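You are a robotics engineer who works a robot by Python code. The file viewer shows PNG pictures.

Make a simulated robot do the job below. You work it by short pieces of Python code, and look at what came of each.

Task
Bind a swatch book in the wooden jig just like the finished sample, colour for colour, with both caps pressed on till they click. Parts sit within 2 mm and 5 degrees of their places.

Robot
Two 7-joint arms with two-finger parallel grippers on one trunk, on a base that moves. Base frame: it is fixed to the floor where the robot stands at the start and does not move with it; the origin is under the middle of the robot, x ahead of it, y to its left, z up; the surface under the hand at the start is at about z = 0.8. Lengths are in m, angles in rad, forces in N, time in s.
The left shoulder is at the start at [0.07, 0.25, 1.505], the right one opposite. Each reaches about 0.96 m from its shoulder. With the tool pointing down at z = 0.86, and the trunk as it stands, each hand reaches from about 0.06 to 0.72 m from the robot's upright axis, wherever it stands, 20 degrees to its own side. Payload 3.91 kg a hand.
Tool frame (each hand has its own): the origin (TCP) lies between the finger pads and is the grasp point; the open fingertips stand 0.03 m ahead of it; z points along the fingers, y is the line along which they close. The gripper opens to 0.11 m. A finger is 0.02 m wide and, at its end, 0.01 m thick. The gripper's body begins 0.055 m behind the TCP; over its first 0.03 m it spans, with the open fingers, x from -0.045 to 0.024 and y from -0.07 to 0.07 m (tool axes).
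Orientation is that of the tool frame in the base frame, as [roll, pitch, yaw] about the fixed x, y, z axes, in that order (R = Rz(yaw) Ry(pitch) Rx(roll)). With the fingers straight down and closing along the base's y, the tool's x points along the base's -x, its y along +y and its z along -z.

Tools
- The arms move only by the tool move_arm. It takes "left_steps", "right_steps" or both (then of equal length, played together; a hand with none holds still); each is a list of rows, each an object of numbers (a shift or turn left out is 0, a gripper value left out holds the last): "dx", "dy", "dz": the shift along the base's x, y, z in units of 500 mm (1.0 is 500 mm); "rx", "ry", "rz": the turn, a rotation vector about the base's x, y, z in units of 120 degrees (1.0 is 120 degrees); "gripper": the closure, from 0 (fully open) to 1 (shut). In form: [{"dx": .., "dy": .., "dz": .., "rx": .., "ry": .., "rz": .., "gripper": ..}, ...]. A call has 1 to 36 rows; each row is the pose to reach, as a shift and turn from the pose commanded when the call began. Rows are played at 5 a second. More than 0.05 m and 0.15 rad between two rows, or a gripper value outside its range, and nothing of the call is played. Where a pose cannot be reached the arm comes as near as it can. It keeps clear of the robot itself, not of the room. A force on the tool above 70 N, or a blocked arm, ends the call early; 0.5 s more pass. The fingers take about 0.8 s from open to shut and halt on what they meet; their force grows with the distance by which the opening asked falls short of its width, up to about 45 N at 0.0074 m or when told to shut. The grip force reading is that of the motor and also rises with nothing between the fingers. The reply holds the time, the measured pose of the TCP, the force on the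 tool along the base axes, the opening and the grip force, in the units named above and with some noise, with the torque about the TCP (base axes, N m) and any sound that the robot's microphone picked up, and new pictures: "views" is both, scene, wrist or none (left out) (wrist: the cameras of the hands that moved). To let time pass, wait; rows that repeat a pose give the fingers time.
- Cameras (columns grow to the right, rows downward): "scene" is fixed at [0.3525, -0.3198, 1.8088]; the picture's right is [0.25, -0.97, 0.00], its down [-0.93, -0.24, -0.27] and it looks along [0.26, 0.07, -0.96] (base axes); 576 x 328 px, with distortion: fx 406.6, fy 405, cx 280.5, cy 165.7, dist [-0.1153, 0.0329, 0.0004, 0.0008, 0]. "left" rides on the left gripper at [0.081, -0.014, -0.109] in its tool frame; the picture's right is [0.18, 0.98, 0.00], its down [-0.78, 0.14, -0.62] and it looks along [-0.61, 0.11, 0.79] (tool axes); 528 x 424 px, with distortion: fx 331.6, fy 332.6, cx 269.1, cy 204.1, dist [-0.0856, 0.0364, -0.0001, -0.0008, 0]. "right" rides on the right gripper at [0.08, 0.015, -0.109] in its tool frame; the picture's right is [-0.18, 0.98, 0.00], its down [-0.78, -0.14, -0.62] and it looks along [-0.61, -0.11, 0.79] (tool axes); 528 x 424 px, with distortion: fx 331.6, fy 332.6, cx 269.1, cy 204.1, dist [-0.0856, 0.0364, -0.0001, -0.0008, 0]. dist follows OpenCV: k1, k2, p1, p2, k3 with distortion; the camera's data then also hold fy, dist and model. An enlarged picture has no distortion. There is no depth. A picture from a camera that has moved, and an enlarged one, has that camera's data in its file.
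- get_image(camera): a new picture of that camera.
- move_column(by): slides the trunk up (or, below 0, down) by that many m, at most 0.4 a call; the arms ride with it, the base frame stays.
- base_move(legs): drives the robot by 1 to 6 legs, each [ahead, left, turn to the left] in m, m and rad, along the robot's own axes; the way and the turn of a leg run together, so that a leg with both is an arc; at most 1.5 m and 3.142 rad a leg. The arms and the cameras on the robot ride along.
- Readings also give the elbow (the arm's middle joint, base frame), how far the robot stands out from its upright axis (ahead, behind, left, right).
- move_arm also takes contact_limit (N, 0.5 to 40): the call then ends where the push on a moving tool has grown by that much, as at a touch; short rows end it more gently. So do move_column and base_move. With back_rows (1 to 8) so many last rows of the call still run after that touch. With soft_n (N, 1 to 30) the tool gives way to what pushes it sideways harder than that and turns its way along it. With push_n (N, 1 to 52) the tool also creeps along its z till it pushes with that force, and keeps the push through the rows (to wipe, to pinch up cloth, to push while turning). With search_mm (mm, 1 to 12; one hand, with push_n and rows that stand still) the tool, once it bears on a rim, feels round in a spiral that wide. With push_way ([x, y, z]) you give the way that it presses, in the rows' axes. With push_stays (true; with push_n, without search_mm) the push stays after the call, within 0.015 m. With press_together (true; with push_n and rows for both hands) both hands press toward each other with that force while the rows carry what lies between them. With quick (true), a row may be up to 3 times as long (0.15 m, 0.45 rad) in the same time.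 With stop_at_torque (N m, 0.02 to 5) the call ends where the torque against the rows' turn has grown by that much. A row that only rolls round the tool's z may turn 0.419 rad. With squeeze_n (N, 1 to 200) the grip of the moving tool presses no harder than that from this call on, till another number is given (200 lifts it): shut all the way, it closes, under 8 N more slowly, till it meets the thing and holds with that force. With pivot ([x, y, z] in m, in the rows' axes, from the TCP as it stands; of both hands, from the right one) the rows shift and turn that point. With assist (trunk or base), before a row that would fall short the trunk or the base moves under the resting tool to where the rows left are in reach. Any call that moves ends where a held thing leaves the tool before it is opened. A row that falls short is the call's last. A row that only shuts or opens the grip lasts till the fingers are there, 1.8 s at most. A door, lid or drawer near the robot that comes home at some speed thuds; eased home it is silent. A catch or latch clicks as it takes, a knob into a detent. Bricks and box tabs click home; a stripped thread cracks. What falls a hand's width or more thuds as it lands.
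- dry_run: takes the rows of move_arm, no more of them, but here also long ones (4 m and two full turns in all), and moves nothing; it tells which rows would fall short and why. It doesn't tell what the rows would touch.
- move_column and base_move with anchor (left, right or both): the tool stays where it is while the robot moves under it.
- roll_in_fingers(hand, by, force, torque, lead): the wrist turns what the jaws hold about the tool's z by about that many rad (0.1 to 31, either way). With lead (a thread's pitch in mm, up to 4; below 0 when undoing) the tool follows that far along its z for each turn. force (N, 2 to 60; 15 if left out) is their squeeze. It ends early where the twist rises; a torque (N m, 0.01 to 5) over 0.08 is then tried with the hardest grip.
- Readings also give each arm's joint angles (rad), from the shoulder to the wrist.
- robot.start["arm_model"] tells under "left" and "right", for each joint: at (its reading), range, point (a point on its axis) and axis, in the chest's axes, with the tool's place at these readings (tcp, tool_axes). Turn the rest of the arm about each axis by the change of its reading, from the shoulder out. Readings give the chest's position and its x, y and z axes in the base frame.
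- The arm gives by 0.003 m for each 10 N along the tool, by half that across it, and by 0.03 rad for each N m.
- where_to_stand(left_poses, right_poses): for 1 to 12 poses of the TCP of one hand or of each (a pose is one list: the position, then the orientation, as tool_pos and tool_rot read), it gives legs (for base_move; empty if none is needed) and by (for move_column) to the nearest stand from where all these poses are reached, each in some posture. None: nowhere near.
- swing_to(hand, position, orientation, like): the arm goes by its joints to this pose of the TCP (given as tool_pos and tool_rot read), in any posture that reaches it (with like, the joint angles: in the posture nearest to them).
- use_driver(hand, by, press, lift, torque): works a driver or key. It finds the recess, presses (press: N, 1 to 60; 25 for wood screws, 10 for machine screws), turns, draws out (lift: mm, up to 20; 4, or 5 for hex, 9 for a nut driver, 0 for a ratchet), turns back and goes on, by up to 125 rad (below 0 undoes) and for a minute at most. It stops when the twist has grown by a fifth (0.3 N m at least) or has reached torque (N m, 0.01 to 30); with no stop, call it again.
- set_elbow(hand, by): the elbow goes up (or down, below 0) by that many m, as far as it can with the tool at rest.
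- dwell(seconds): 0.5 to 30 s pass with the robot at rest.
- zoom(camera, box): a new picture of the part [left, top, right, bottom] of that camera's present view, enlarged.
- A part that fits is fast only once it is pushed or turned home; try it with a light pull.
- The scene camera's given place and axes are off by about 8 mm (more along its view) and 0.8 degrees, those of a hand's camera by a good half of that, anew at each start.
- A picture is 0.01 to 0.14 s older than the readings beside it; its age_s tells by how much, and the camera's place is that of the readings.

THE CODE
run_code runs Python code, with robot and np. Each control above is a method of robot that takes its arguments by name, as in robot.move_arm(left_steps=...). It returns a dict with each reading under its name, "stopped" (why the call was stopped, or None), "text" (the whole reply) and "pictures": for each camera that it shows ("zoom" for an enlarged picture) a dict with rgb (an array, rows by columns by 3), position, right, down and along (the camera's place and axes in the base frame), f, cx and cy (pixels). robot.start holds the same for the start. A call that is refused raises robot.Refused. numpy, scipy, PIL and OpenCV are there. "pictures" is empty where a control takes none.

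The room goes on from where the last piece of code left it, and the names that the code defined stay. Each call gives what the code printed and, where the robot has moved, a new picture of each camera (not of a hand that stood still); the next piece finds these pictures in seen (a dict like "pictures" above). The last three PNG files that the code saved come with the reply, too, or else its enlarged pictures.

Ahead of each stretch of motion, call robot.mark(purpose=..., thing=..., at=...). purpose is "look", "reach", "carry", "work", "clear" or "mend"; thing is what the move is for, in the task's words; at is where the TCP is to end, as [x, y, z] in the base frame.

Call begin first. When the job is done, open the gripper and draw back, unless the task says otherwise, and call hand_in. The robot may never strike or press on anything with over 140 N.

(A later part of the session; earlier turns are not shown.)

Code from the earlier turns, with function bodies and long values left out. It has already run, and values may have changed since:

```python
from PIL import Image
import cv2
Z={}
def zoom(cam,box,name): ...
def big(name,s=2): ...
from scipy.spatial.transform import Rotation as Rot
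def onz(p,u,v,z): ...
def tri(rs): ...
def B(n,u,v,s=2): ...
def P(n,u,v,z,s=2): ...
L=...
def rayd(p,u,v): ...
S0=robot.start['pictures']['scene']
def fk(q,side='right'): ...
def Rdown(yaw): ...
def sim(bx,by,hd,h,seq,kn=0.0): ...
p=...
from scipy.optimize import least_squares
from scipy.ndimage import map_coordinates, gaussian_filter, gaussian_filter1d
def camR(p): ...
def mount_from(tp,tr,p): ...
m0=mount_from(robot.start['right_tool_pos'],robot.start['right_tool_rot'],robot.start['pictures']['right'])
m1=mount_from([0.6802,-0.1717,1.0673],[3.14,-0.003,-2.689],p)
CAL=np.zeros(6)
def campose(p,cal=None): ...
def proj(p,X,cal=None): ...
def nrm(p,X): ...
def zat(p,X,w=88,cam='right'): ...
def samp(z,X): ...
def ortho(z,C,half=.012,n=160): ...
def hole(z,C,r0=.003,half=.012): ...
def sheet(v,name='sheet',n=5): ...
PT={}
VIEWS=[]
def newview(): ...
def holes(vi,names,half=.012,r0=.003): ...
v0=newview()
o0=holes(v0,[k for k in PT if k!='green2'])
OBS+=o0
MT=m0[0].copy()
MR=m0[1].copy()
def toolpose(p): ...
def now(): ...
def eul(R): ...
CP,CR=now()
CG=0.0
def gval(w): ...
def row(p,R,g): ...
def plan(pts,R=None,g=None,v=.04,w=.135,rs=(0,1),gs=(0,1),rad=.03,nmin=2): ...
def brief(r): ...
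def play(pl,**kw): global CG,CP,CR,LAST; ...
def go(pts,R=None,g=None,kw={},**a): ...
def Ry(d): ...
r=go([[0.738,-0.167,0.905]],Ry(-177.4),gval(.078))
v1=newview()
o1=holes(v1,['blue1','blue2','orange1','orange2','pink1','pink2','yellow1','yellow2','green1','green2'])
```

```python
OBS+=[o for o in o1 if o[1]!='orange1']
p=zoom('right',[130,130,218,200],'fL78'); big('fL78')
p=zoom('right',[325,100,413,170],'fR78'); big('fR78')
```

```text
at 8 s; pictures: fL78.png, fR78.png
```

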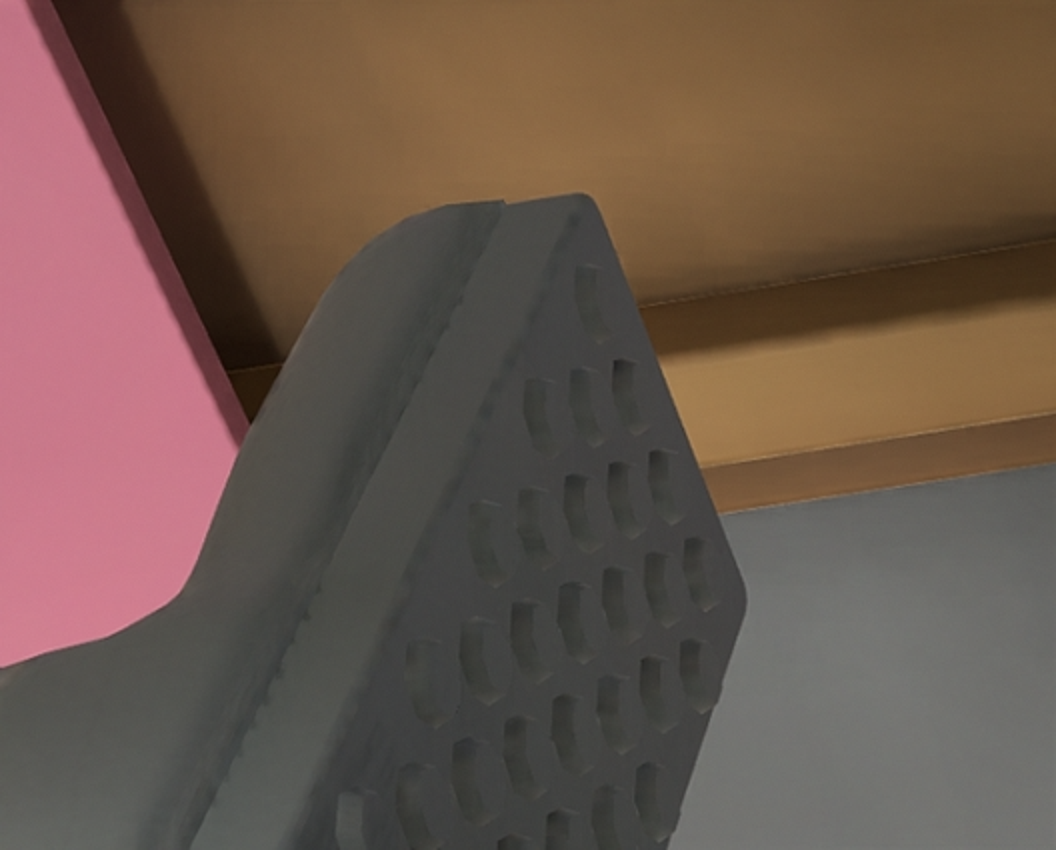

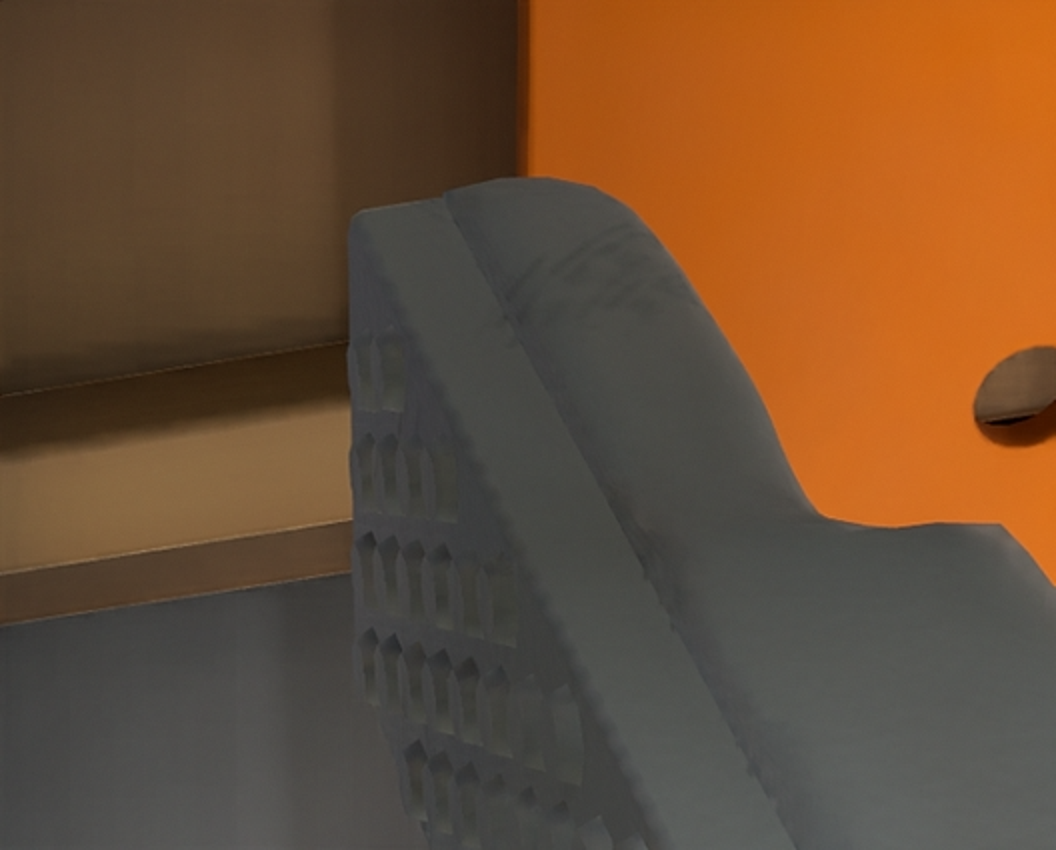

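```python
def N(n,u,v,s=2):
    p=Z[n];return np.array([((u+.5)/s-.5-p['cx'])/p['f'],((v+.5)/s-.5-p['cy'])/p['f']])
FO=[(1,-.0779/2,N('fL78',590,190)),(-1,-.0779/2,N('fL78',750,598)),(1,.0779/2,N('fR78',348,213)),(-1,.0779/2,N('fR78',355,680)),
    (1,-.1099/2,N('rwall',315,499)),(-1,-.1099/2,N('rwall',365,606)),(1,.1099/2,N('rjig',279,579)),(-1,.1099/2,N('rjig',267,803))]
LEAVES=list(L)
def BA(verbose=True,fw=1.0):
    global CAL,SP,ZL,VD
    names=sorted({o[1] for o in OBS});ix={k:i for i,k in enumerate(names)};nv=len(VIEWS)
    TP=[toolpose(p) for p in VIEWS]
    vi=np.array([o[0] for o in OBS]);pi=np.array([ix[o[1]] for o in OBS]);ob=np.array([o[2] for o in OBS]);sg=np.array([o[3] if len(o)>3 else 3e-4 for o in OBS])
    tp=np.array([t[0] for t in TP]);tR=np.array([t[1] for t in TP])
    def res(x):
        cal=x[:6];sp,zl,a=x[6:9];X=x[9:9+3*len(names)].reshape(-1,3);V=x[9+3*len(names):].reshape(-1,6)
        mt=MT+MR@cal[:3];mr=MR@Rot.from_rotvec(cal[3:]).as_matrix()
        R=Rot.from_rotvec(V[:,3:]).as_matrix()@tR;o=tp+V[:,:3]+R@mt;Rc=R@mr
        c=np.einsum('ni,nij->nj',X[pi]-o[vi],Rc[vi]);r=[((c[:,:2]/c[:,2:]-ob)/sg[:,None]).ravel()]
        fr=[]
        for sx,y,n_ in FO:
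            c=(np.array([sx*a,y,.03])-mt)@mr;fr+=list((c[:2]/c[2]-n_)/1.2e-3*fw)
        r.append(fr)
        for k in LEAVES:
            for j in '12':
                if k+j in ix: r.append([(X[ix[k+j],2]-zl)/5e-5])
        for k in LEAVES+['post','cover','foot']:
            if k+'1' in ix and k+'2' in ix: r.append([(np.linalg.norm(X[ix[k+'1']]-X[ix[k+'2']])-sp)/5e-5,(X[ix[k+'1'],2]-X[ix[k+'2'],2])/5e-5])
        r+=[cal[:3]/.004,cal[3:]/.008,(V[:,:3]/.0003).ravel(),(V[:,3:]/.001).ravel(),((X-np.array([PT[k] for k in names]))/.05).ravel()]
        return np.concatenate(r)
    x0=np.r_[CAL,.045,.818,.01,np.array([PT[k] for k in names]).ravel(),np.zeros(6*nv)]
    f=least_squares(res,x0,x_scale=1e-3,loss='soft_l1',f_scale=2);x=f.x;sd=np.sqrt(np.diag(np.linalg.inv(f.jac.T@f.jac)))
    CAL=x[:6].copy();SP,ZL=x[6:8];VD=x[9+3*len(names):].reshape(-1,6)
    for k in names: PT[k]=x[9+3*ix[k]:12+3*ix[k]].copy()
    print('cal',(CAL*1e3).round(2),'sd',(sd[:6]*1e3).round(2),'sp,zl,a',(x[6:9]*1e3).round(2),(sd[6:9]*1e3).round(2))
    n=2*len(OBS);print('rms obs %.2f max %.2f'%(f.fun[:n].std(),abs(f.fun[:n]).max()),'finger',f.fun[n:n+2*len(FO)].round(1))
    if verbose:
        print('view d',(VD*1e3).round(2))
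        for k in names: print(k,PT[k],(sd[9+3*ix[k]:12+3*ix[k]]*1e3).round(2))
BA()
```

```text
cal [ 0.59  2.86  9.65 -2.02 -1.09 -8.64] sd [0.35 0.31 0.23 2.   2.07 1.52] sp,zl,a [ 45.26 810.63   9.73] [0.14 0.83 0.09]
rms obs 0.26 max 0.84 finger [ 1.1 -0.7  1.   1.3 -0.9  1.  -0.7 -0.2 -0.7 -1.1 -0.4  1.5  0.5  0.6  0.3 -4.1]
view d [[ 0.04 -0.29 -0.05 -0.83  0.13 -0.18]
 [-0.04  0.29  0.06  0.88 -0.35  0.01]]
blue1 [ 0.8272 -0.1613  0.8106] [0.67 0.43 0.83]
blue2 [ 0.782  -0.1635  0.8106] [0.55 0.39 0.83]
green1 [0.7848 0.0083 0.8106] [0.7  0.75 0.83]
orange1 [ 0.8151 -0.0749  0.8106] [0.68 0.56 0.83]
orange2 [ 0.7699 -0.0772  0.8106] [0.56 0.53 0.83]
pink1 [ 0.7795 -0.2852  0.8106] [0.57 0.52 0.83]
pink2 [ 0.7343 -0.2875  0.8106] [0.47 0.51 0.83]
purple1 [ 0.8071 -0.4342  0.8106] [0.77 0.94 0.83]
purple2 [ 0.7619 -0.4365  0.8106] [0.69 0.94 0.83]
yellow1 [ 0.8292 -0.3552  0.8106] [0.73 0.72 0.83]
yellow2 [ 0.784  -0.3575  0.8106] [0.63 0.71 0.83]
at 8 s; pictures: none, as the robot has not moved
```

```python
def top(p,C,half,name,n=900,step=.01,z=None):
    z=robot.zoom(camera='right',box=[0,0,528,424])['pictures']['zoom'] if z is None else z
    im,X=ortho(z,np.array(C),half,n);im=np.ascontiguousarray(im.astype(np.uint8));px=2*half/(n-1)
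    for x in np.arange(np.ceil((C[0]-half)/step)*step,C[0]+half,step):
        i=int(round((C[0]+half-x)/px));cv2.line(im,(0,i),(14,i),(255,255,0),1);cv2.putText(im,'%.3f'%x,(16,i+4),0,.4,(255,255,0),1)
        for y in np.arange(np.ceil((C[1]-half)/step)*step,C[1]+half,step):
            j=int(round((C[1]+half-y)/px));cv2.circle(im,(j,i),1,(0,255,255),-1)
    for y in np.arange(np.ceil((C[1]-half)/step)*step,C[1]+half,step):
        j=int(round((C[1]+half-y)/px));cv2.line(im,(j,0),(j,10),(255,255,0),1);cv2.putText(im,'%.3f'%y,(j-22,22),0,.35,(255,255,0),1)
    Image.fromarray(im).save(name+'.png')
p=VIEWS[v1]
top(p,[.745,-.165,.8076],.07,'top',z=zat(p,[.755,-.165,.81],260))
Z['t']=zat(p,[.71,-.262,.808],88);Image.fromarray(Z['t']['rgb']).save('t.png');big('t')
```

```text
at 8 s; pictures: top.png, t.png
```

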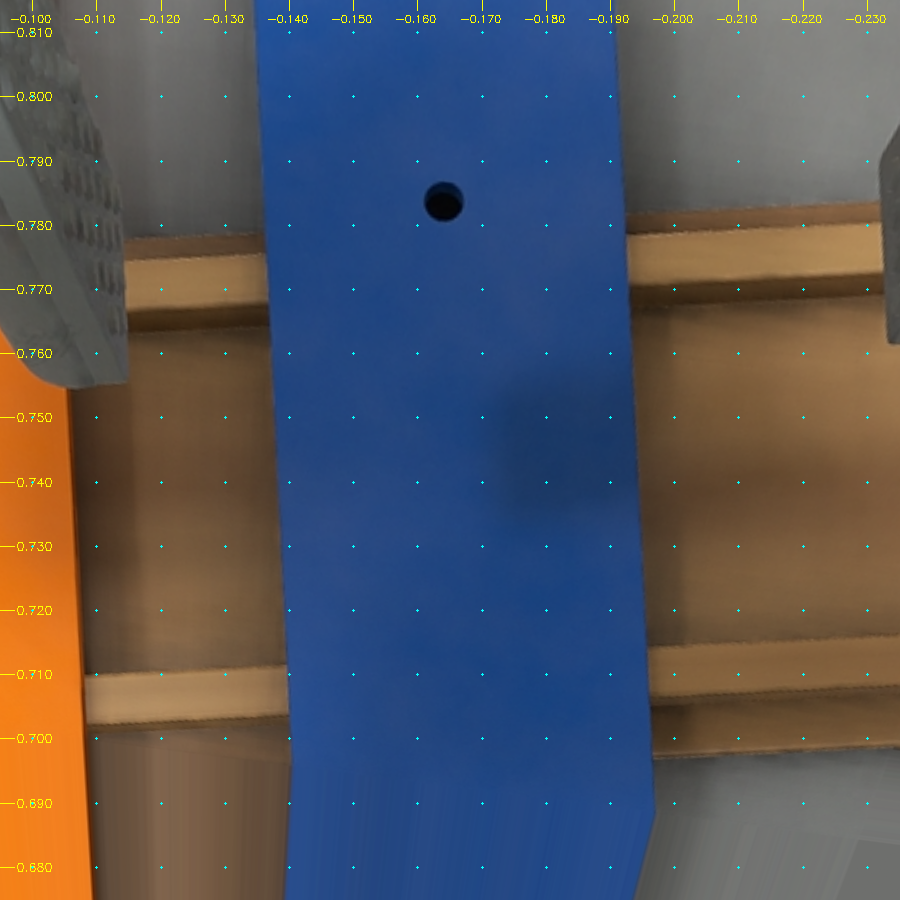

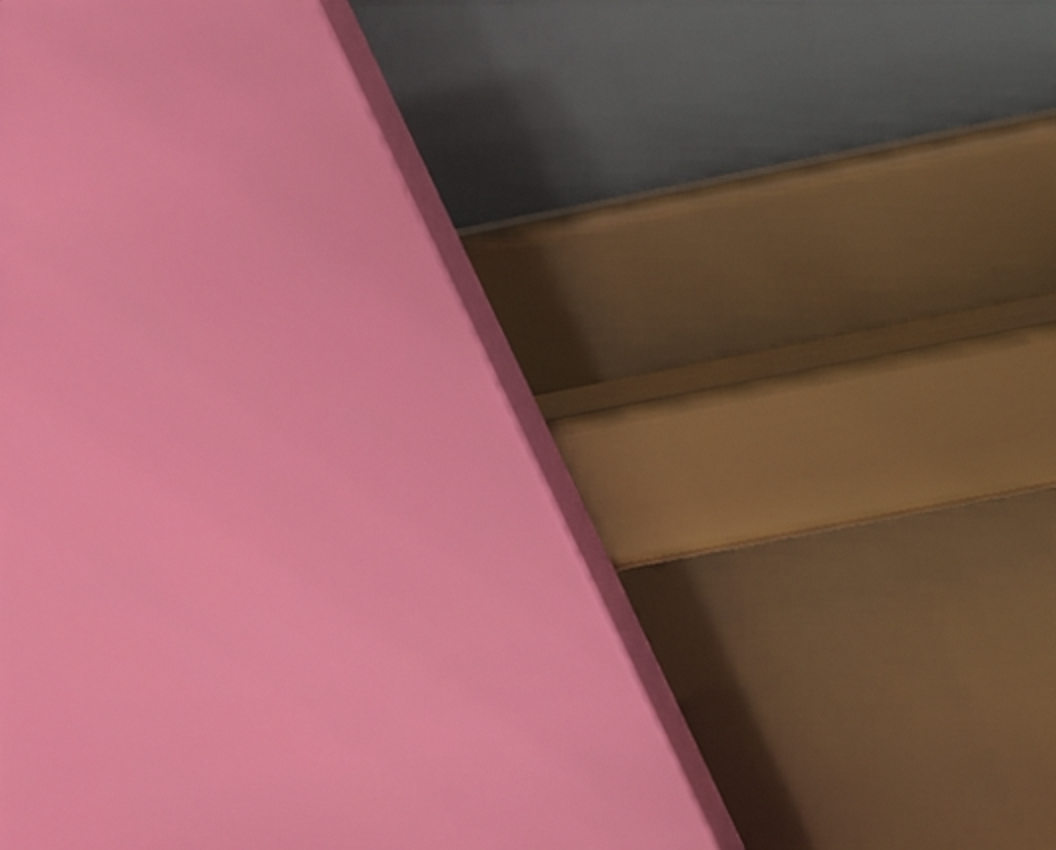

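```python
import inspect
CP,CR=now()
def leafgrasp(k,off):
    a=PT[k+'1']-PT[k+'2'];a[2]=0;a/=np.linalg.norm(a);return PT[k+'2']-a*off,np.degrees(np.arctan2(a[1],a[0]))
g,yw=leafgrasp('blue',.029);print(g,yw)
g[2]=0.8355
robot.mark(purpose='reach',thing='blue leaf',at=[float(x) for x in g])
r=go([g+[0,0,.03],g],Ry(yw-180),gval(.070),v=.02)
v2=newview();o2=holes(v2,['blue2','orange2','pink1','pink2'])
```

```text
[ 0.753  -0.1649  0.8106] 2.834260225759402
{'stopped': None, 'time': 9.8, 'right_tool_pos': [0.7533, -0.1646, 0.8346], 'right_tool_rot': [3.138, -0.002, -3.088], 'right_contact_force': [1.1, -0.1, -0.1], 'right_ft_torque': [0.02, 0.01, -0.01], 'right_width': 0.0691, 'right_finger_force': 0.0, 'right_joint angles': [0.374, 0.967, -0.436, 1.48, 1.018, -1.525, 0.567], 'right_elbow': [0.4373, -0.3625, 1.0555], "right joints allow a turn about the tool's z of": [3.84, -3.665], 'robot x, y, heading': [0.0345, 0.0725, 0.456], 'chest position': [0.0362, 0.075, 1.2644]}
cam-derived [ 0.7525 -0.1637  0.8341] [ 179.66   -0.09 -177.01] minus cmd [-0.57  1.24 -1.43]
blue2 [ 0.7822 -0.1625  0.8106] d [0.17 0.97] r 3.05 res 0.026
orange2 [ 0.7701 -0.076   0.8106] d [0.14 1.2 ] r 3.06 res 0.025
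pink1 [ 0.7796 -0.2846  0.8106] d [0.1  0.65] r 3.05 res 0.024
at 10 s; pictures: scene, right, sheet.png
```

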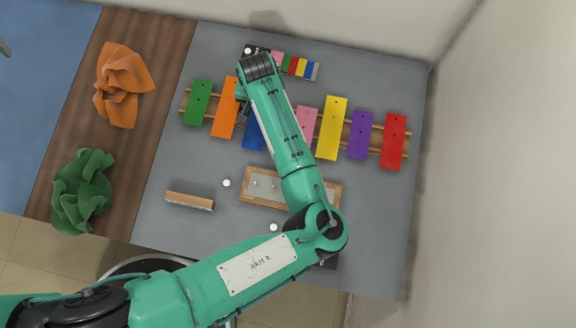

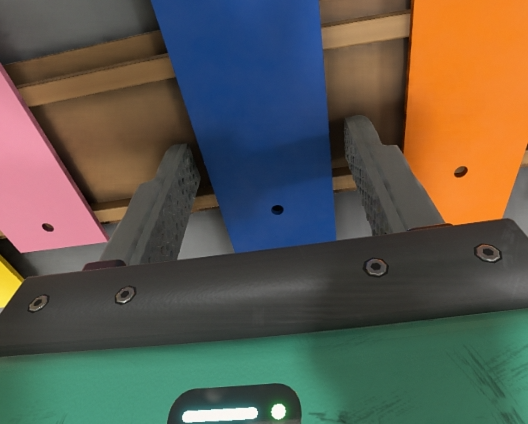

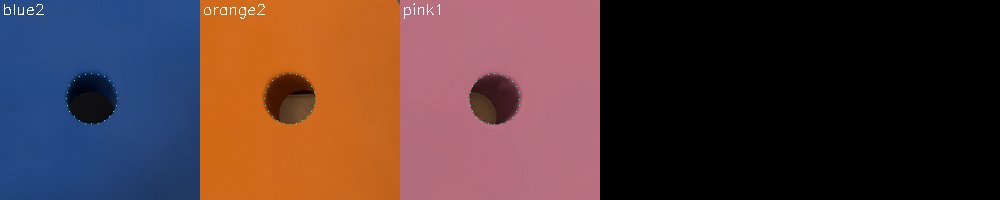

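```python
print(now()[0],toolpose(seen['right'])[0])
OBS+=o2
EXTRA={v0:[([0.6802,-0.1717,1.0673],[3.14,-0.003,-2.689])],v1:[([0.7358,-0.1662,0.9059],[-3.137,-0.005,-3.096])],v2:[(LAST['right_tool_pos'],LAST['right_tool_rot'])]}
CMD={v2:(CP.copy(),CR.copy())}
r=play([(CP,CR,1.0)],squeeze_n=16)
p=zoom('right',[160,100,370,250],'grip'); big('grip')
```

```text
[ 0.7525 -0.1637  0.8341] [ 0.7525 -0.1637  0.8341]
{'stopped': None, 'time': 11.5, 'right_tool_pos': [0.7532, -0.1644, 0.8344], 'right_tool_rot': [3.14, -0.002, -3.088], 'right_contact_force': [-0.9, -1.3, -0.3], 'right_mean force': [0.04, 0.03, -0.22], 'right_ft_torque': [0.03, -0.01, -0.02], 'right_width': 0.0543, 'right_finger_force': 12.8, 'right_joint angles': [0.375, 0.967, -0.438, 1.482, 1.014, -1.527, 0.569], 'right_elbow': [0.439, -0.3665, 1.0514], "right joints allow a turn about the tool's z of": [3.84, -3.665], 'robot x, y, heading': [0.0345, 0.0725, 0.456], 'chest position': [0.0362, 0.0751, 1.2644]}
cam-derived [ 0.753  -0.1646  0.8341] [ 179.85   -0.02 -176.92] minus cmd [-0.1   0.32 -1.38]
at 11 s; pictures: scene, right, grip.png
```

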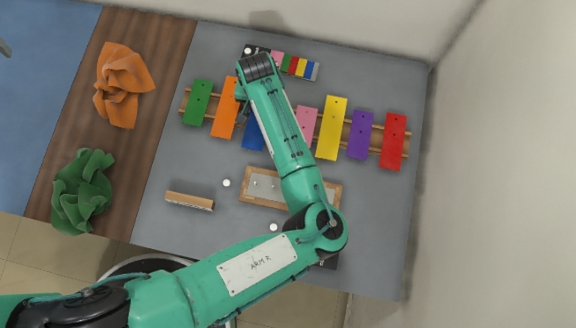

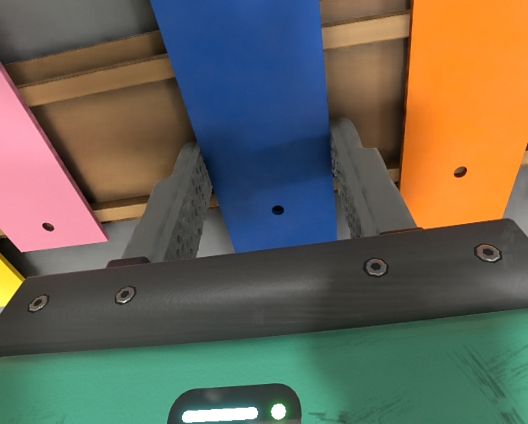

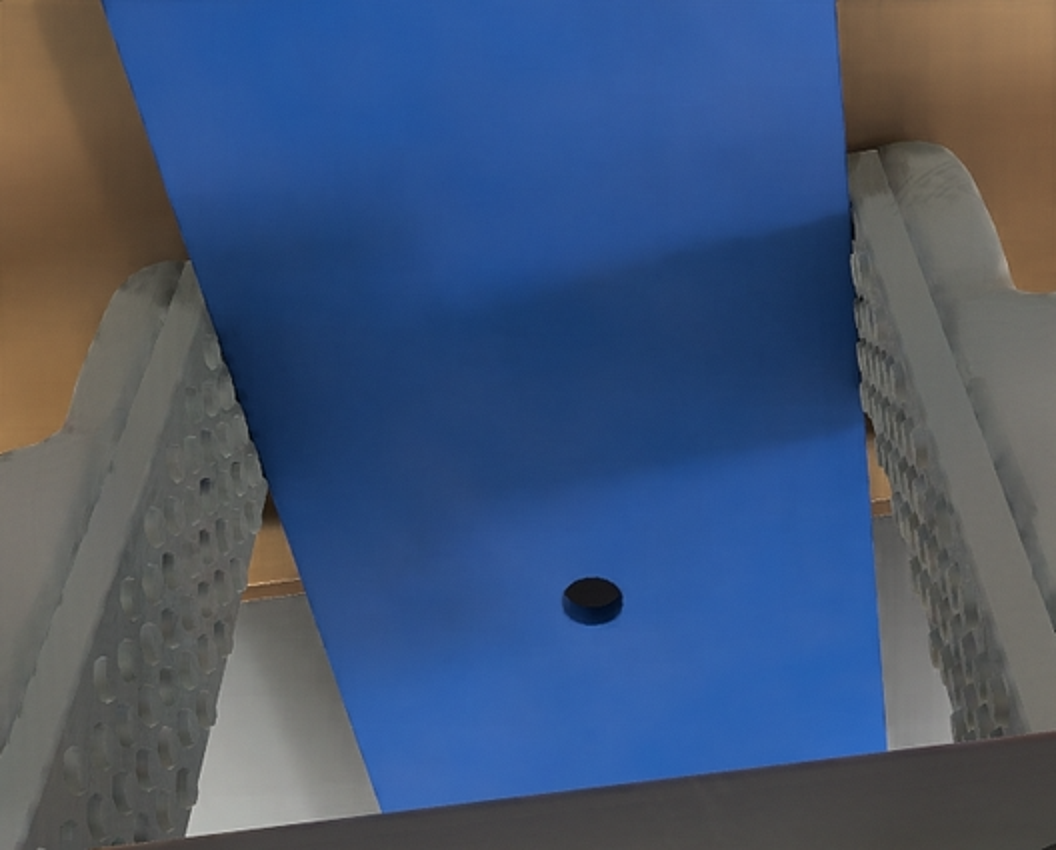

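```python
EXTRA[v2].append((LAST['right_tool_pos'],LAST['right_tool_rot']));a,b=now();EXTRA[v2].append((a,Rot.from_matrix(b).as_euler('xyz')))
def meanpose(vi):
    ps=[toolpose(VIEWS[vi])]+[(np.array(a),Rot.from_euler('xyz',b).as_matrix()) for a,b in EXTRA.get(vi,[])]
    return np.mean([q[0] for q in ps],0),Rot.from_matrix(np.array([q[1] for q in ps])).mean().as_matrix(),len(ps)
def newview():
    p=robot.get_image(camera='right')['pictures']['right'];VIEWS.append(p);i=len(VIEWS)-1
    EXTRA[i]=[(LAST['right_tool_pos'],LAST['right_tool_rot'])];CMD[i]=(CP.copy(),CR.copy());return i
def BA(verbose=True,fw=1.0,show=None):
    global CAL,SP,ZL,VD,VP
    names=sorted({o[1] for o in OBS});ix={k:i for i,k in enumerate(names)};nv=len(VIEWS)
    TP=[meanpose(i) for i in range(nv)];wn=np.sqrt([t[2] for t in TP])[:,None]
    vi=np.array([o[0] for o in OBS]);pi=np.array([ix[o[1]] for o in OBS]);ob=np.array([o[2] for o in OBS]);sg=np.array([o[3] if len(o)>3 else 3e-4 for o in OBS])
    tp=np.array([t[0] for t in TP]);tR=np.array([t[1] for t in TP]);X0=np.array([PT[k] for k in names])
    def res(x):
        cal=x[:6];sp,zl,a=x[6:9];X=x[9:9+3*len(names)].reshape(-1,3);V=x[9+3*len(names):].reshape(-1,6)
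        mt=MT+MR@cal[:3];mr=MR@Rot.from_rotvec(cal[3:]).as_matrix()
        R=Rot.from_rotvec(V[:,3:]).as_matrix()@tR;o=tp+V[:,:3]+R@mt;Rc=R@mr
        c=np.einsum('ni,nij->nj',X[pi]-o[vi],Rc[vi]);r=[((c[:,:2]/c[:,2:]-ob)/sg[:,None]).ravel()]
        fr=[]
        for sx,y,n_ in FO:
            c=(np.array([sx*a,y,.03])-mt)@mr;fr+=list((c[:2]/c[2]-n_)/2e-3*fw)
        r.append(fr)
        for k in LEAVES:
            for j in '12':
                if k+j in ix: r.append([(X[ix[k+j],2]-zl)/5e-5])
        for k in LEAVES+['post','cover','foot']+['on'+q for q in LEAVES+['cover']]:
            if k+'1' in ix and k+'2' in ix: r.append([(np.linalg.norm(X[ix[k+'1']]-X[ix[k+'2']])-sp)/5e-5,(X[ix[k+'1'],2]-X[ix[k+'2'],2])/5e-5])
        for j in '12':
            if 'post'+j in ix and 'foot'+j in ix: r.append((X[ix['post'+j],:2]-X[ix['foot'+j],:2])/5e-5)
        r+=[[(sp-.045)/1e-4],cal[:3]/np.array([.004,.004,.008]),cal[3:]/.008,(V[:,:3]*wn/.0004).ravel(),(V[:,3:]*wn/.0013).ravel(),((X-X0)/.05).ravel()]
        return np.concatenate(r)
    x0=np.r_[CAL,.045,.811,.01,X0.ravel(),np.zeros(6*nv)]
    f=least_squares(res,x0,x_scale=1e-3,loss='soft_l1',f_scale=2.5,max_nfev=40);x=f.x;sd=np.sqrt(np.diag(np.linalg.inv(f.jac.T@f.jac)))
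    CAL=x[:6].copy();SP,ZL=x[6:8];VD=x[9+3*len(names):].reshape(-1,6)
    VP=[(tp[i]+VD[i,:3],Rot.from_rotvec(VD[i,3:]).as_matrix()@tR[i]) for i in range(nv)]
    for k in names: PT[k]=x[9+3*ix[k]:12+3*ix[k]].copy()
    print('cal',(CAL*1e3).round(2),'sd',(sd[:6]*1e3).round(2),'sp,zl,a',(x[6:9]*1e3).round(2),(sd[6:9]*1e3).round(2))
    n=2*len(OBS);w=abs(f.fun[:n]).argmax();print('rms obs %.2f max %.2f'%(f.fun[:n].std(),abs(f.fun[:n]).max()),OBS[w//2][:2],'finger rms %.1f'%f.fun[n:n+2*len(FO)].std())
    if verbose: print('view d',(VD*1e3).round(2)[-4:])
    for k in names:
        if (verbose and show is None) or (show and any(k.startswith(s) for s in show)): print(k,PT[k],(sd[9+3*ix[k]:12+3*ix[k]]*1e3).round(2))
BA()
def toolray(n_):
    mt=MT+MR@CAL[:3];mr=MR@Rot.from_rotvec(CAL[3:]).as_matrix();return mt,mr@np.r_[n_,1]
for uv in [(205,298),(850,198)]:
    o,d=toolray(N('grip',*uv));print('contact',o+d*(0.0097-o[0])/d[0])
# scene calibration
so=[(k+str(j+1),N(L[k][0],*L[k][2][j])) for k in L for j in (0,1) if any(o[1]==k+str(j+1) for o in OBS)]
def rs(c):
    o,R=campose(S0,c);q=(np.array([PT[k] for k,_ in so])-o)@R
    return np.r_[((q[:,:2]/q[:,2:]-np.array([n for _,n in so]))/3e-4).ravel(),c[:3]/np.array([.006,.006,.012]),c[3:]/.01]
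f=least_squares(rs,np.zeros(6),x_scale=1e-3);SC=f.x;print(SC,f.fun.std())
def nray(p,n_,cal=None):
    o,R=campose(p,cal);d=R@np.r_[n_,1];return o,d/np.linalg.norm(d)
def SP_(n,u,v,z,s=2):
    o,d=nray(Z[n],N(n,u,v,s),SC);return o+d*(z-o[2])/d[2]
print('post2 tip',tri([nray(S0,N('posts',705,376),SC),nray(Z['rjig'],N('rjig',1039,449))]))
print('post2 foot',tri([nray(S0,N('posts',708,412),SC),nray(Z['rjig'],N('rjig',958,408))]))
print('board corner',tri([nray(S0,N('jig',455,225,1),SC),nray(Z['rjig'],N('rjig',167,430))]))
print(SP_('posts',414,314,.83),SP_('posts',705,376,.83))
for k in ['red1','red2','green2']:
    PT[k]=SP_(L[k[:-1]][0],*L[k[:-1]][2][int(k[-1])-1],ZL);print(k,PT[k])
```

```text
cal [ 0.05  2.56  9.54 -3.9   2.02 -7.53] sd [0.28 0.26 0.35 1.48 1.72 2.05] sp,zl,a [ 45.07 811.75   9.78] [0.07 0.46 0.13]
rms obs 0.17 max 0.41 (0, 'orange2') finger rms 0.8
view d [[ 0.06 -0.15 -0.15 -0.8   0.09  0.86]
 [ 0.44  0.02  0.2   0.08 -0.54 -0.28]
 [-0.24  0.07 -0.02  0.36  0.08 -0.33]]
blue1 [ 0.8267 -0.1608  0.8117] [0.37 0.28 0.46]
blue2 [ 0.7817 -0.1631  0.8117] [0.33 0.21 0.46]
green1 [0.7844 0.0082 0.8117] [0.6  0.4  0.46]
orange1 [ 0.8146 -0.0748  0.8117] [0.44 0.33 0.46]
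orange2 [ 0.7696 -0.0771  0.8117] [0.4  0.28 0.46]
pink1 [ 0.7793 -0.2843  0.8118] [0.41 0.29 0.46]
pink2 [ 0.7343 -0.2866  0.8118] [0.4  0.3  0.46]
purple1 [ 0.8069 -0.4322  0.8118] [0.74 0.52 0.46]
purple2 [ 0.7619 -0.4346  0.8117] [0.73 0.53 0.46]
yellow1 [ 0.8288 -0.3537  0.8117] [0.58 0.42 0.46]
yellow2 [ 0.7838 -0.3561  0.8117] [0.56 0.4  0.46]
contact [ 0.0097 -0.0278  0.0224]
contact [0.0097 0.0274 0.0222]
[ 0.0007  0.0002 -0.0047 -0.0044  0.0039 -0.0044] 0.2234654339912012
post2 tip (array([ 0.554 , -0.2523,  0.8415]), [0.0007, 0.0007])
post2 foot (array([ 0.5539, -0.2526,  0.8168]), [0.0006, 0.0006])
board corner (array([ 0.5314, -0.4074,  0.8187]), [0.0011, 0.0011])
[ 0.555  -0.2062  0.83  ] [ 0.5571 -0.2517  0.83  ]
red1 [ 0.8226 -0.5203  0.8117]
red2 [ 0.7774 -0.5224  0.8117]
green2 [0.7396 0.0062 0.8117]
at 11 s; pictures: none, as the robot has not moved
```

```python
robot.mark(purpose='carry',thing='blue leaf',at=[0.558,-0.28,0.84])
r=go([CP+[0,0,.06],[0.648,-0.245,0.90]],Ry(-87.2),rs=(.18,1))
v3=newview();p=VIEWS[v3]
Z['t']=zat(p,[.555,-.23,.82],150);Image.fromarray(Z['t']['rgb']).save('t.png');big('t')
```

```text
{'stopped': None, 'time': 14.6, 'right_tool_pos': [0.648, -0.2442, 0.8994], 'right_tool_rot': [3.138, 0.002, -1.516], 'right_contact_force': [0.0, 0.0, -0.6], 'right_ft_torque': [-0.01, 0.01, -0.02], 'right_width': 0.0542, 'right_finger_force': 13.2, 'right_joint angles': [-0.021, 1.55, -0.433, 1.874, 1.405, -1.145, -0.826], 'right_elbow': [0.3988, -0.4705, 1.2454], "right joints allow a turn about the tool's z of": [3.84, -2.094], 'robot x, y, heading': [0.0345, 0.0725, 0.456], 'chest position': [0.0358, 0.0745, 1.2644]}
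cam-derived [ 0.6473 -0.2443  0.8993] [179.74   0.08 -86.81] minus cmd [-0.66  0.75 -0.67]
at 15 s; pictures: scene, right, t.png
```

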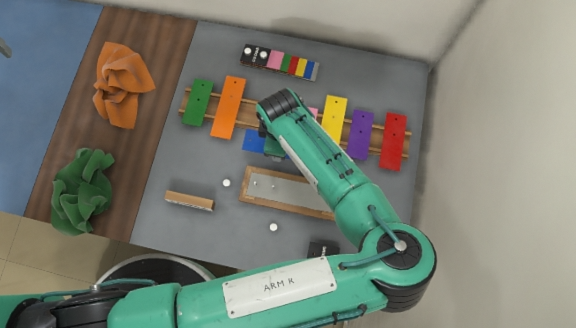

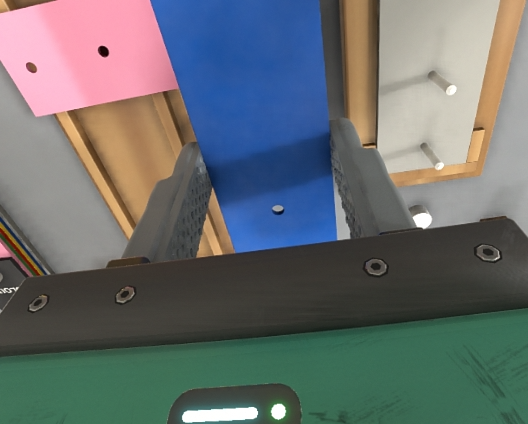

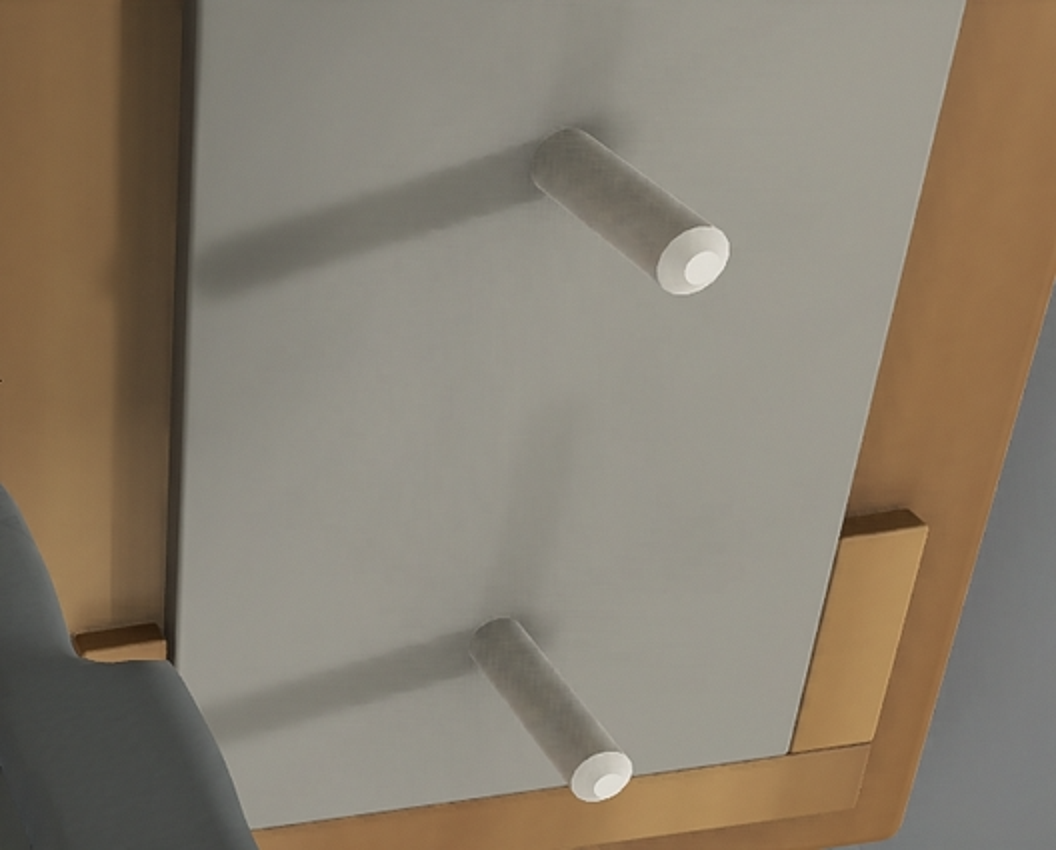

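```python
def W_(n,u,v,z,s=2):
    o,d=nray(Z[n],N(n,u,v,s));return o+d*(z-o[2])/d[2]
def disc(z,C,r0,half,lo=.65,hi=1.35,sign=1):
    im,X=ortho(z,C,half,200);gr=gaussian_filter(im.mean(-1),1)
    px=2*half/199;k=int(r0*1.4/px)+1;yy,xx=np.mgrid[-k:k+1,-k:k+1];rr=np.hypot(yy,xx)*px
    ring=(rr>r0*1.1)&(rr<r0*1.4);K=(rr<r0)/(rr<r0).sum()-.15*ring/ring.sum()
    sc=cv2.filter2D(gr,-1,K,borderType=cv2.BORDER_CONSTANT);i,j=np.unravel_index(sc.argmax(),sc.shape);c=X[i,j].copy()
    for it in range(3):
        th=np.linspace(0,2*np.pi,72,endpoint=False);rs=np.linspace(r0*hi,r0*lo,80)
        Q=c+np.stack(np.broadcast_arrays(np.cos(th)[:,None]*rs,np.sin(th)[:,None]*rs,0),-1)
        g=gaussian_filter1d(samp(z,Q).mean(-1),3,axis=1,order=1)*sign;pts=Q[np.arange(72),g.argmax(1),:2]
        f=least_squares(lambda x:(np.hypot(*(pts-x[:2]).T)-x[2])*1e3,[c[0],c[1],r0],loss='cauchy',f_scale=.06);c[:2]=f.x[:2]
    vis=np.ascontiguousarray(im.astype(np.uint8));to=lambda q:(int(round((C[1]+half-q[1])/px)),int(round((C[0]+half-q[0])/px)))
    for a in th[::3]: cv2.circle(vis,to(c[:2]+f.x[2]*np.array([np.cos(a),np.sin(a)])),1,(255,0,0),-1)
    return c,f.x[2],np.median(np.abs(f.fun)),vis
def discs(vi,names,r0=.0012,half=.004,name='sheet2',**kw):
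    p=VIEWS[vi];vs=[];out=[]
    for k in names:
        z=zat(p,PT[k])
        if z is None: continue
        c,rad,res,vis=disc(z,PT[k],r0,half,**kw);cv2.putText(vis,k,(2,14),0,.5,(255,255,0),1);vs.append(vis)
        print(k,c,'d',((c-PT[k])[:2]*1e3).round(2),'r %.2f res %.3f'%(rad*1e3,res));out.append((vi,k,nrm(p,c)))
    if vs: sheet(vs,name,n=len(vs))
    return out
for z in (.825,.83,.835,.84):
    a,b=W_('t',608,785,z),W_('t',702,267,z);print(z,a,b,np.linalg.norm(a-b))
from scipy.optimize import brentq
z=brentq(lambda z:np.linalg.norm(W_('t',608,785,z)-W_('t',702,267,z))-.045,.78,.88)
PT['post1'],PT['post2']=W_('t',608,785,z),W_('t',702,267,z)
for nm,uv in (('1',(497,638)),('2',(564,158))):
    f=least_squares(lambda z:(W_('t',*uv,z[0])-PT['post'+nm])[:2]*1e3,[.81]);print('foot z',f.x,f.fun)
o3=holes(v3,['pink1','pink2'])+discs(v3,['post1','post2'])
OBS+=o3;BA(show=['post','pink'])
```

```text
0.825 [ 0.5422 -0.1955  0.825 ] [ 0.5448 -0.2453  0.825 ] 0.04982850687465137
0.83 [ 0.5449 -0.1989  0.83  ] [ 0.5475 -0.2473  0.83  ] 0.04842372470017694
0.835 [ 0.5476 -0.2024  0.835 ] [ 0.5501 -0.2493  0.835 ] 0.04701894252570247
0.84 [ 0.5503 -0.2058  0.84  ] [ 0.5527 -0.2513  0.84  ] 0.045614160351228034
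foot z [0.8161] [-0.2323 -0.184 ]
foot z [0.8165] [-0.1287 -0.1676]
pink1 [ 0.7787 -0.2824  0.8118] d [-0.6   1.91] r 3.01 res 0.027
pink2 [ 0.7336 -0.2848  0.8118] d [-0.71  1.74] r 3.02 res 0.018
post1 [ 0.5514 -0.2072  0.8422] d [-0.11  0.12] r 1.22 res 0.020
post2 [ 0.5537 -0.2521  0.8422] d [-0.16  0.17] r 1.33 res 0.047
cal [ 0.17  2.53  9.19 -3.96  1.01 -4.41] sd [0.28 0.24 0.33 1.34 1.63 1.83] sp,zl,a [ 45.01 812.33   9.82] [0.07 0.44 0.14]
rms obs 0.23 max 0.64 (3, 'pink1') finger rms 1.1
view d [[ 0.11 -0.02 -0.33 -0.31  0.03  1.02]
 [ 0.36  0.13  0.24  0.03 -0.47 -0.3 ]
 [-0.29  0.19  0.09  0.26  0.05 -0.21]
 [ 0.07 -0.59 -0.11 -0.38  0.2  -0.84]]
pink1 [ 0.7784 -0.2839  0.8123] [0.3  0.27 0.43]
pink2 [ 0.7335 -0.2861  0.8123] [0.28 0.24 0.44]
post1 [ 0.5518 -0.2074  0.8423] [0.34 0.51 0.65]
post2 [ 0.5539 -0.2524  0.8423] [0.37 0.49 0.66]
at 15 s; pictures: sheet.png, sheet2.png
```

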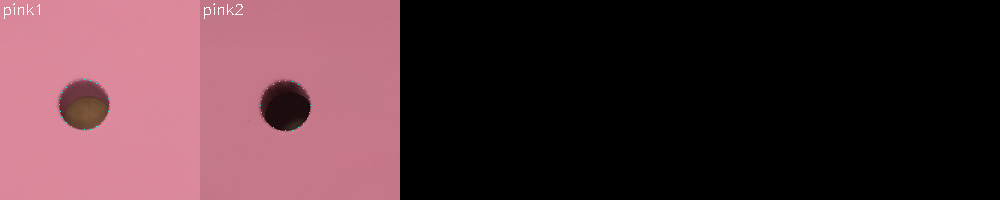

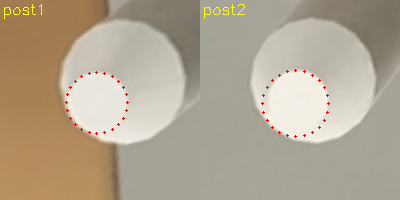

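```python
RV=Ry(-180)   # virtual frame: tool at origin, x toward the holes, z up
def virt(p):
    q=dict(p);R=RV@MR;q['position']=RV@MT;q['right'],q['down'],q['along']=R.T;return q
def held(x2,zt=-.0223,xs=None,both=False,wd=.055):
    p=virt(robot.get_image(camera='right')['pictures']['right'])
    xs=np.r_[np.linspace(-.054,-.016,14),np.linspace(.018,.050,12)] if xs is None else xs
    E=[]
    for sgn in (1,-1):
        for part in (xs[xs<0],xs[xs>0]):
            if not len(part): continue
            z=virt(zat(p,[part.mean(),sgn*wd/2,zt],170));ys=sgn*np.linspace(wd/2-.0035,wd/2+.0025,240)
            for x in part:
                Q=np.stack(np.broadcast_arrays(x+np.linspace(-.0005,.0005,7)[:,None],ys[None,:],zt),-1);uv=proj(z,Q)
                if uv.min()<1 or uv[...,0].max()>526 or uv[...,1].max()>422: continue
                s=samp(z,Q).mean(0);g=np.linalg.norm(gaussian_filter1d(s,3,axis=0,order=1),axis=1)
                E.append((sgn,nrm(p,Q[3,g.argmax()])))
    o,Rc=campose(p);sg=np.array([e[0] for e in E]);D=np.array([Rc@np.r_[e[1],1] for e in E])
    H=[];vs=[]
    for j,x in ([(0,x2),(1,x2+.045)] if both else [(0,x2)]):
        c,rad,res,vis=hole(virt(zat(p,[x,0,zt])),np.array([x,0,zt]),half=.007);H.append((j,Rc@np.r_[nrm(p,c),1]));vs.append(vis);print('hole',c,'r %.2f res %.3f'%(rad*1e3,res))
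    sheet(vs,'sheet3',len(vs))
    def res(x):
        R=Rot.from_euler('yz',x[3:5]).as_matrix();ol=R.T@(o-x[:3]);Dl=D@R;Q=ol+Dl*(-ol[2]/Dl[:,2:]);r=list((Q[:,1]-sg*wd/2)/5e-5)
        for j,d in H:
            d=R.T@d;q=ol+d*(-ol[2]/d[2]);r+=[(q[0]-j*.045)/4e-5,q[1]/4e-5]
        return np.array(r)
    f=least_squares(res,[x2,0,zt,0,0],x_scale=1e-3,loss='cauchy',f_scale=1.5);x=f.x
    print('held hole2',(x[:3]*1e3).round(2),'pitch,yaw deg',np.degrees(x[3:]).round(2),'med res %.2f'%np.median(abs(f.fun)),'n out',int((abs(f.fun)>3).sum()),'of',len(f.fun),f.fun[-2*len(H):].round(1))
    return x
HX=held(.0285)
print('contact-based z -22.3; rack-based',ZL-VP[v2][0][2])
for i in CMD: print(i,((VP[i][0]-CMD[i][0])*1e3).round(2),np.degrees(Rot.from_matrix(VP[i][1]@CMD[i][1].T).as_rotvec()).round(2))
```

```text
hole [ 0.0292 -0.0002 -0.0223] r 3.13 res 0.057
held hole2 [ 28.55  -0.17 -21.53] pitch,yaw deg [ 0.04 -0.04] med res 0.18 n out 0 of 54 [-0.   2.4]
contact-based z -22.3; rack-based -0.02206254267899055
2 [-0.36  0.79 -1.11] [0.21 0.1  0.21]
3 [-0.26  0.18 -0.75] [0.06 0.25 0.32]
at 15 s; pictures: sheet3.png
```

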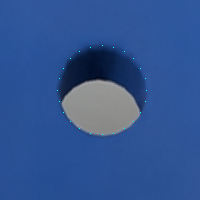

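```python
def rebase(dp,drdeg):
    global CP,CR
    dp=np.array(dp)*1e-3;Rr=Rot.from_rotvec(np.radians(drdeg)).as_matrix();CP=CP+dp;CR=Rr@CR
    for i in CMD: CMD[i]=(CMD[i][0]+dp,Rr@CMD[i][1])
rebase([-.3,.35,-.85],[.1,.2,.29])
def over(hx,gap):
    a=PT['post1']-PT['post2'];yw=np.arctan2(a[1],a[0])-hx[4];Rz=Rot.from_euler('z',yw).as_matrix()
    return PT['post2']+[0,0,.003+gap]-Rz@hx[:3],Rz@RV
HX=np.array([.0288,-.0002,-.0219,0,np.radians(-.04)])
t,R=over(HX,.002);print(t,eul(R))
r=go([t+[0,0,.022],t],R,v=.03,rad=.02)
v4=newview();p=VIEWS[v4]
Z['t']=zat(p,PT['post2'],88);Image.fromarray(Z['t']['rgb']).save('t.png');big('t')
```

```text
[ 0.5551 -0.2812  0.8692] [-180.      0.    -87.25]
{'stopped': None, 'time': 16.2, 'right_tool_pos': [0.5572, -0.2814, 0.869], 'right_tool_rot': [3.14, 0.002, -1.528], 'right_contact_force': [-0.8, -0.4, -0.7], 'right_ft_torque': [0.0, 0.01, 0.04], 'right_width': 0.0542, 'right_finger_force': 13.5, 'right_joint angles': [-0.117, 1.817, -0.742, 2.049, 1.375, -0.696, -0.672], 'right_elbow': [0.3982, -0.4614, 1.3478], "right joints allow a turn about the tool's z of": [3.665, -6.283], 'robot x, y, heading': [0.0345, 0.0725, 0.456], 'chest position': [0.0373, 0.0746, 1.265]}
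cam-derived [ 0.5562 -0.2821  0.8688] [179.8    0.23 -87.57] minus cmd [ 1.11 -0.94 -0.43]
at 16 s; pictures: scene, right, t.png
```

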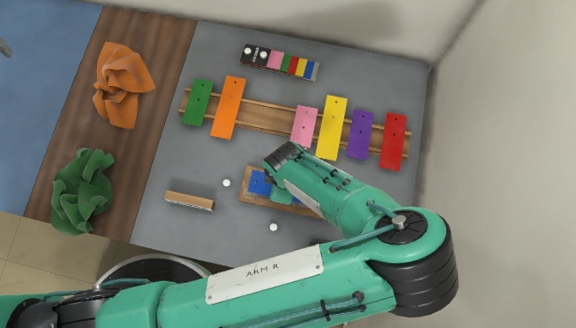

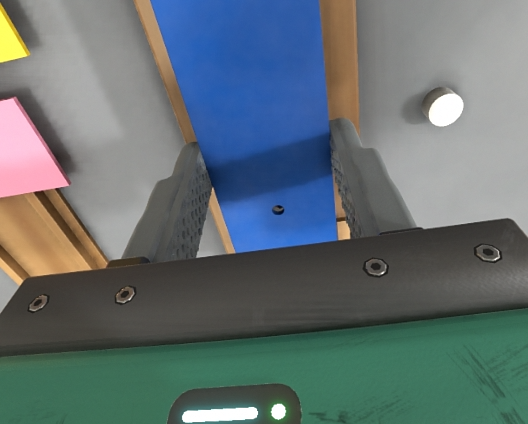

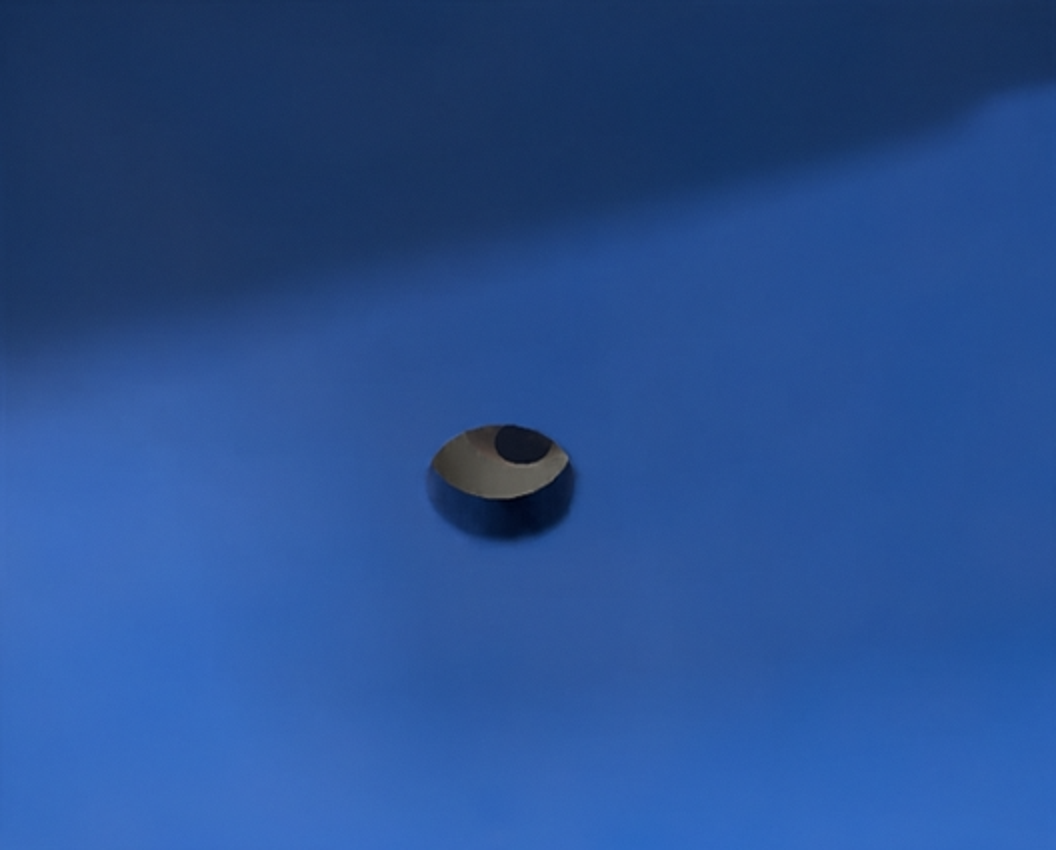

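```python
def V_(n,u,v,z,s=2):
    o,d=nray(virt(Z[n]),N(n,u,v,s));return o+d*(z-o[2])/d[2]
mp,mR,_=meanpose(v4)
print('hole',V_('t',503,482,HX[2])*1e3,'tip',V_('t',523,443,PT['post2'][2]-mp[2])*1e3)
print('pred',[(RV@mR.T@(PT[k]-mp)*1e3).round(2) for k in('post2','post1')])
print(now()[0])
```

```text
hole [ 28.7174  -0.0619 -21.9   ] tip [ 30.5689   0.5775 -26.5885]
pred [array([ 29.38,   1.47, -26.68]), array([ 74.38,   1.68, -26.82])]
[ 0.5562 -0.2821  0.8688]
at 16 s; pictures: none, as the robot has not moved
```

```python
OBS.append((v4,'post2',N('t',523,443),6e-4))
Z['cap2a']=zat(p,[.461,-.279,.815],88)
t=CP+[-.0008,.0012,0];R=Rot.from_euler('z',.25,degrees=True).as_matrix()@CR
r=play([(t+[0,0,-.0005],R,1),(t+[0,0,-.0025],R,1),(t+[0,0,-.0045],R,1),(t+[0,0,-.006],R,1)],contact_limit=4)
v5=newview();p=VIEWS[v5]
Z['t']=zat(p,PT['post2'],88);Image.fromarray(Z['t']['rgb']).save('t.png');big('t')
```

```text
{'stopped': None, 'time': 17.2, 'right_tool_pos': [0.5554, -0.2789, 0.8631], 'right_tool_rot': [3.137, 0.004, -1.52], 'right_contact_force': [-0.3, 0.3, -0.6], 'right_ft_torque': [0.0, 0.0, -0.01], 'right_width': 0.0542, 'right_finger_force': 13.2, 'right_joint angles': [-0.122, 1.798, -0.737, 2.046, 1.358, -0.705, -0.672], 'right_elbow': [0.3984, -0.4646, 1.3406], "right joints allow a turn about the tool's z of": [3.665, -5.585], 'robot x, y, heading': [0.0345, 0.0725, 0.456], 'chest position': [0.037, 0.0748, 1.265]}
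cam-derived [ 0.5562 -0.2794  0.8617] [179.79   0.27 -87.03] minus cmd [ 1.94  0.52 -1.49]
at 17 s; pictures: scene, right, t.png
```

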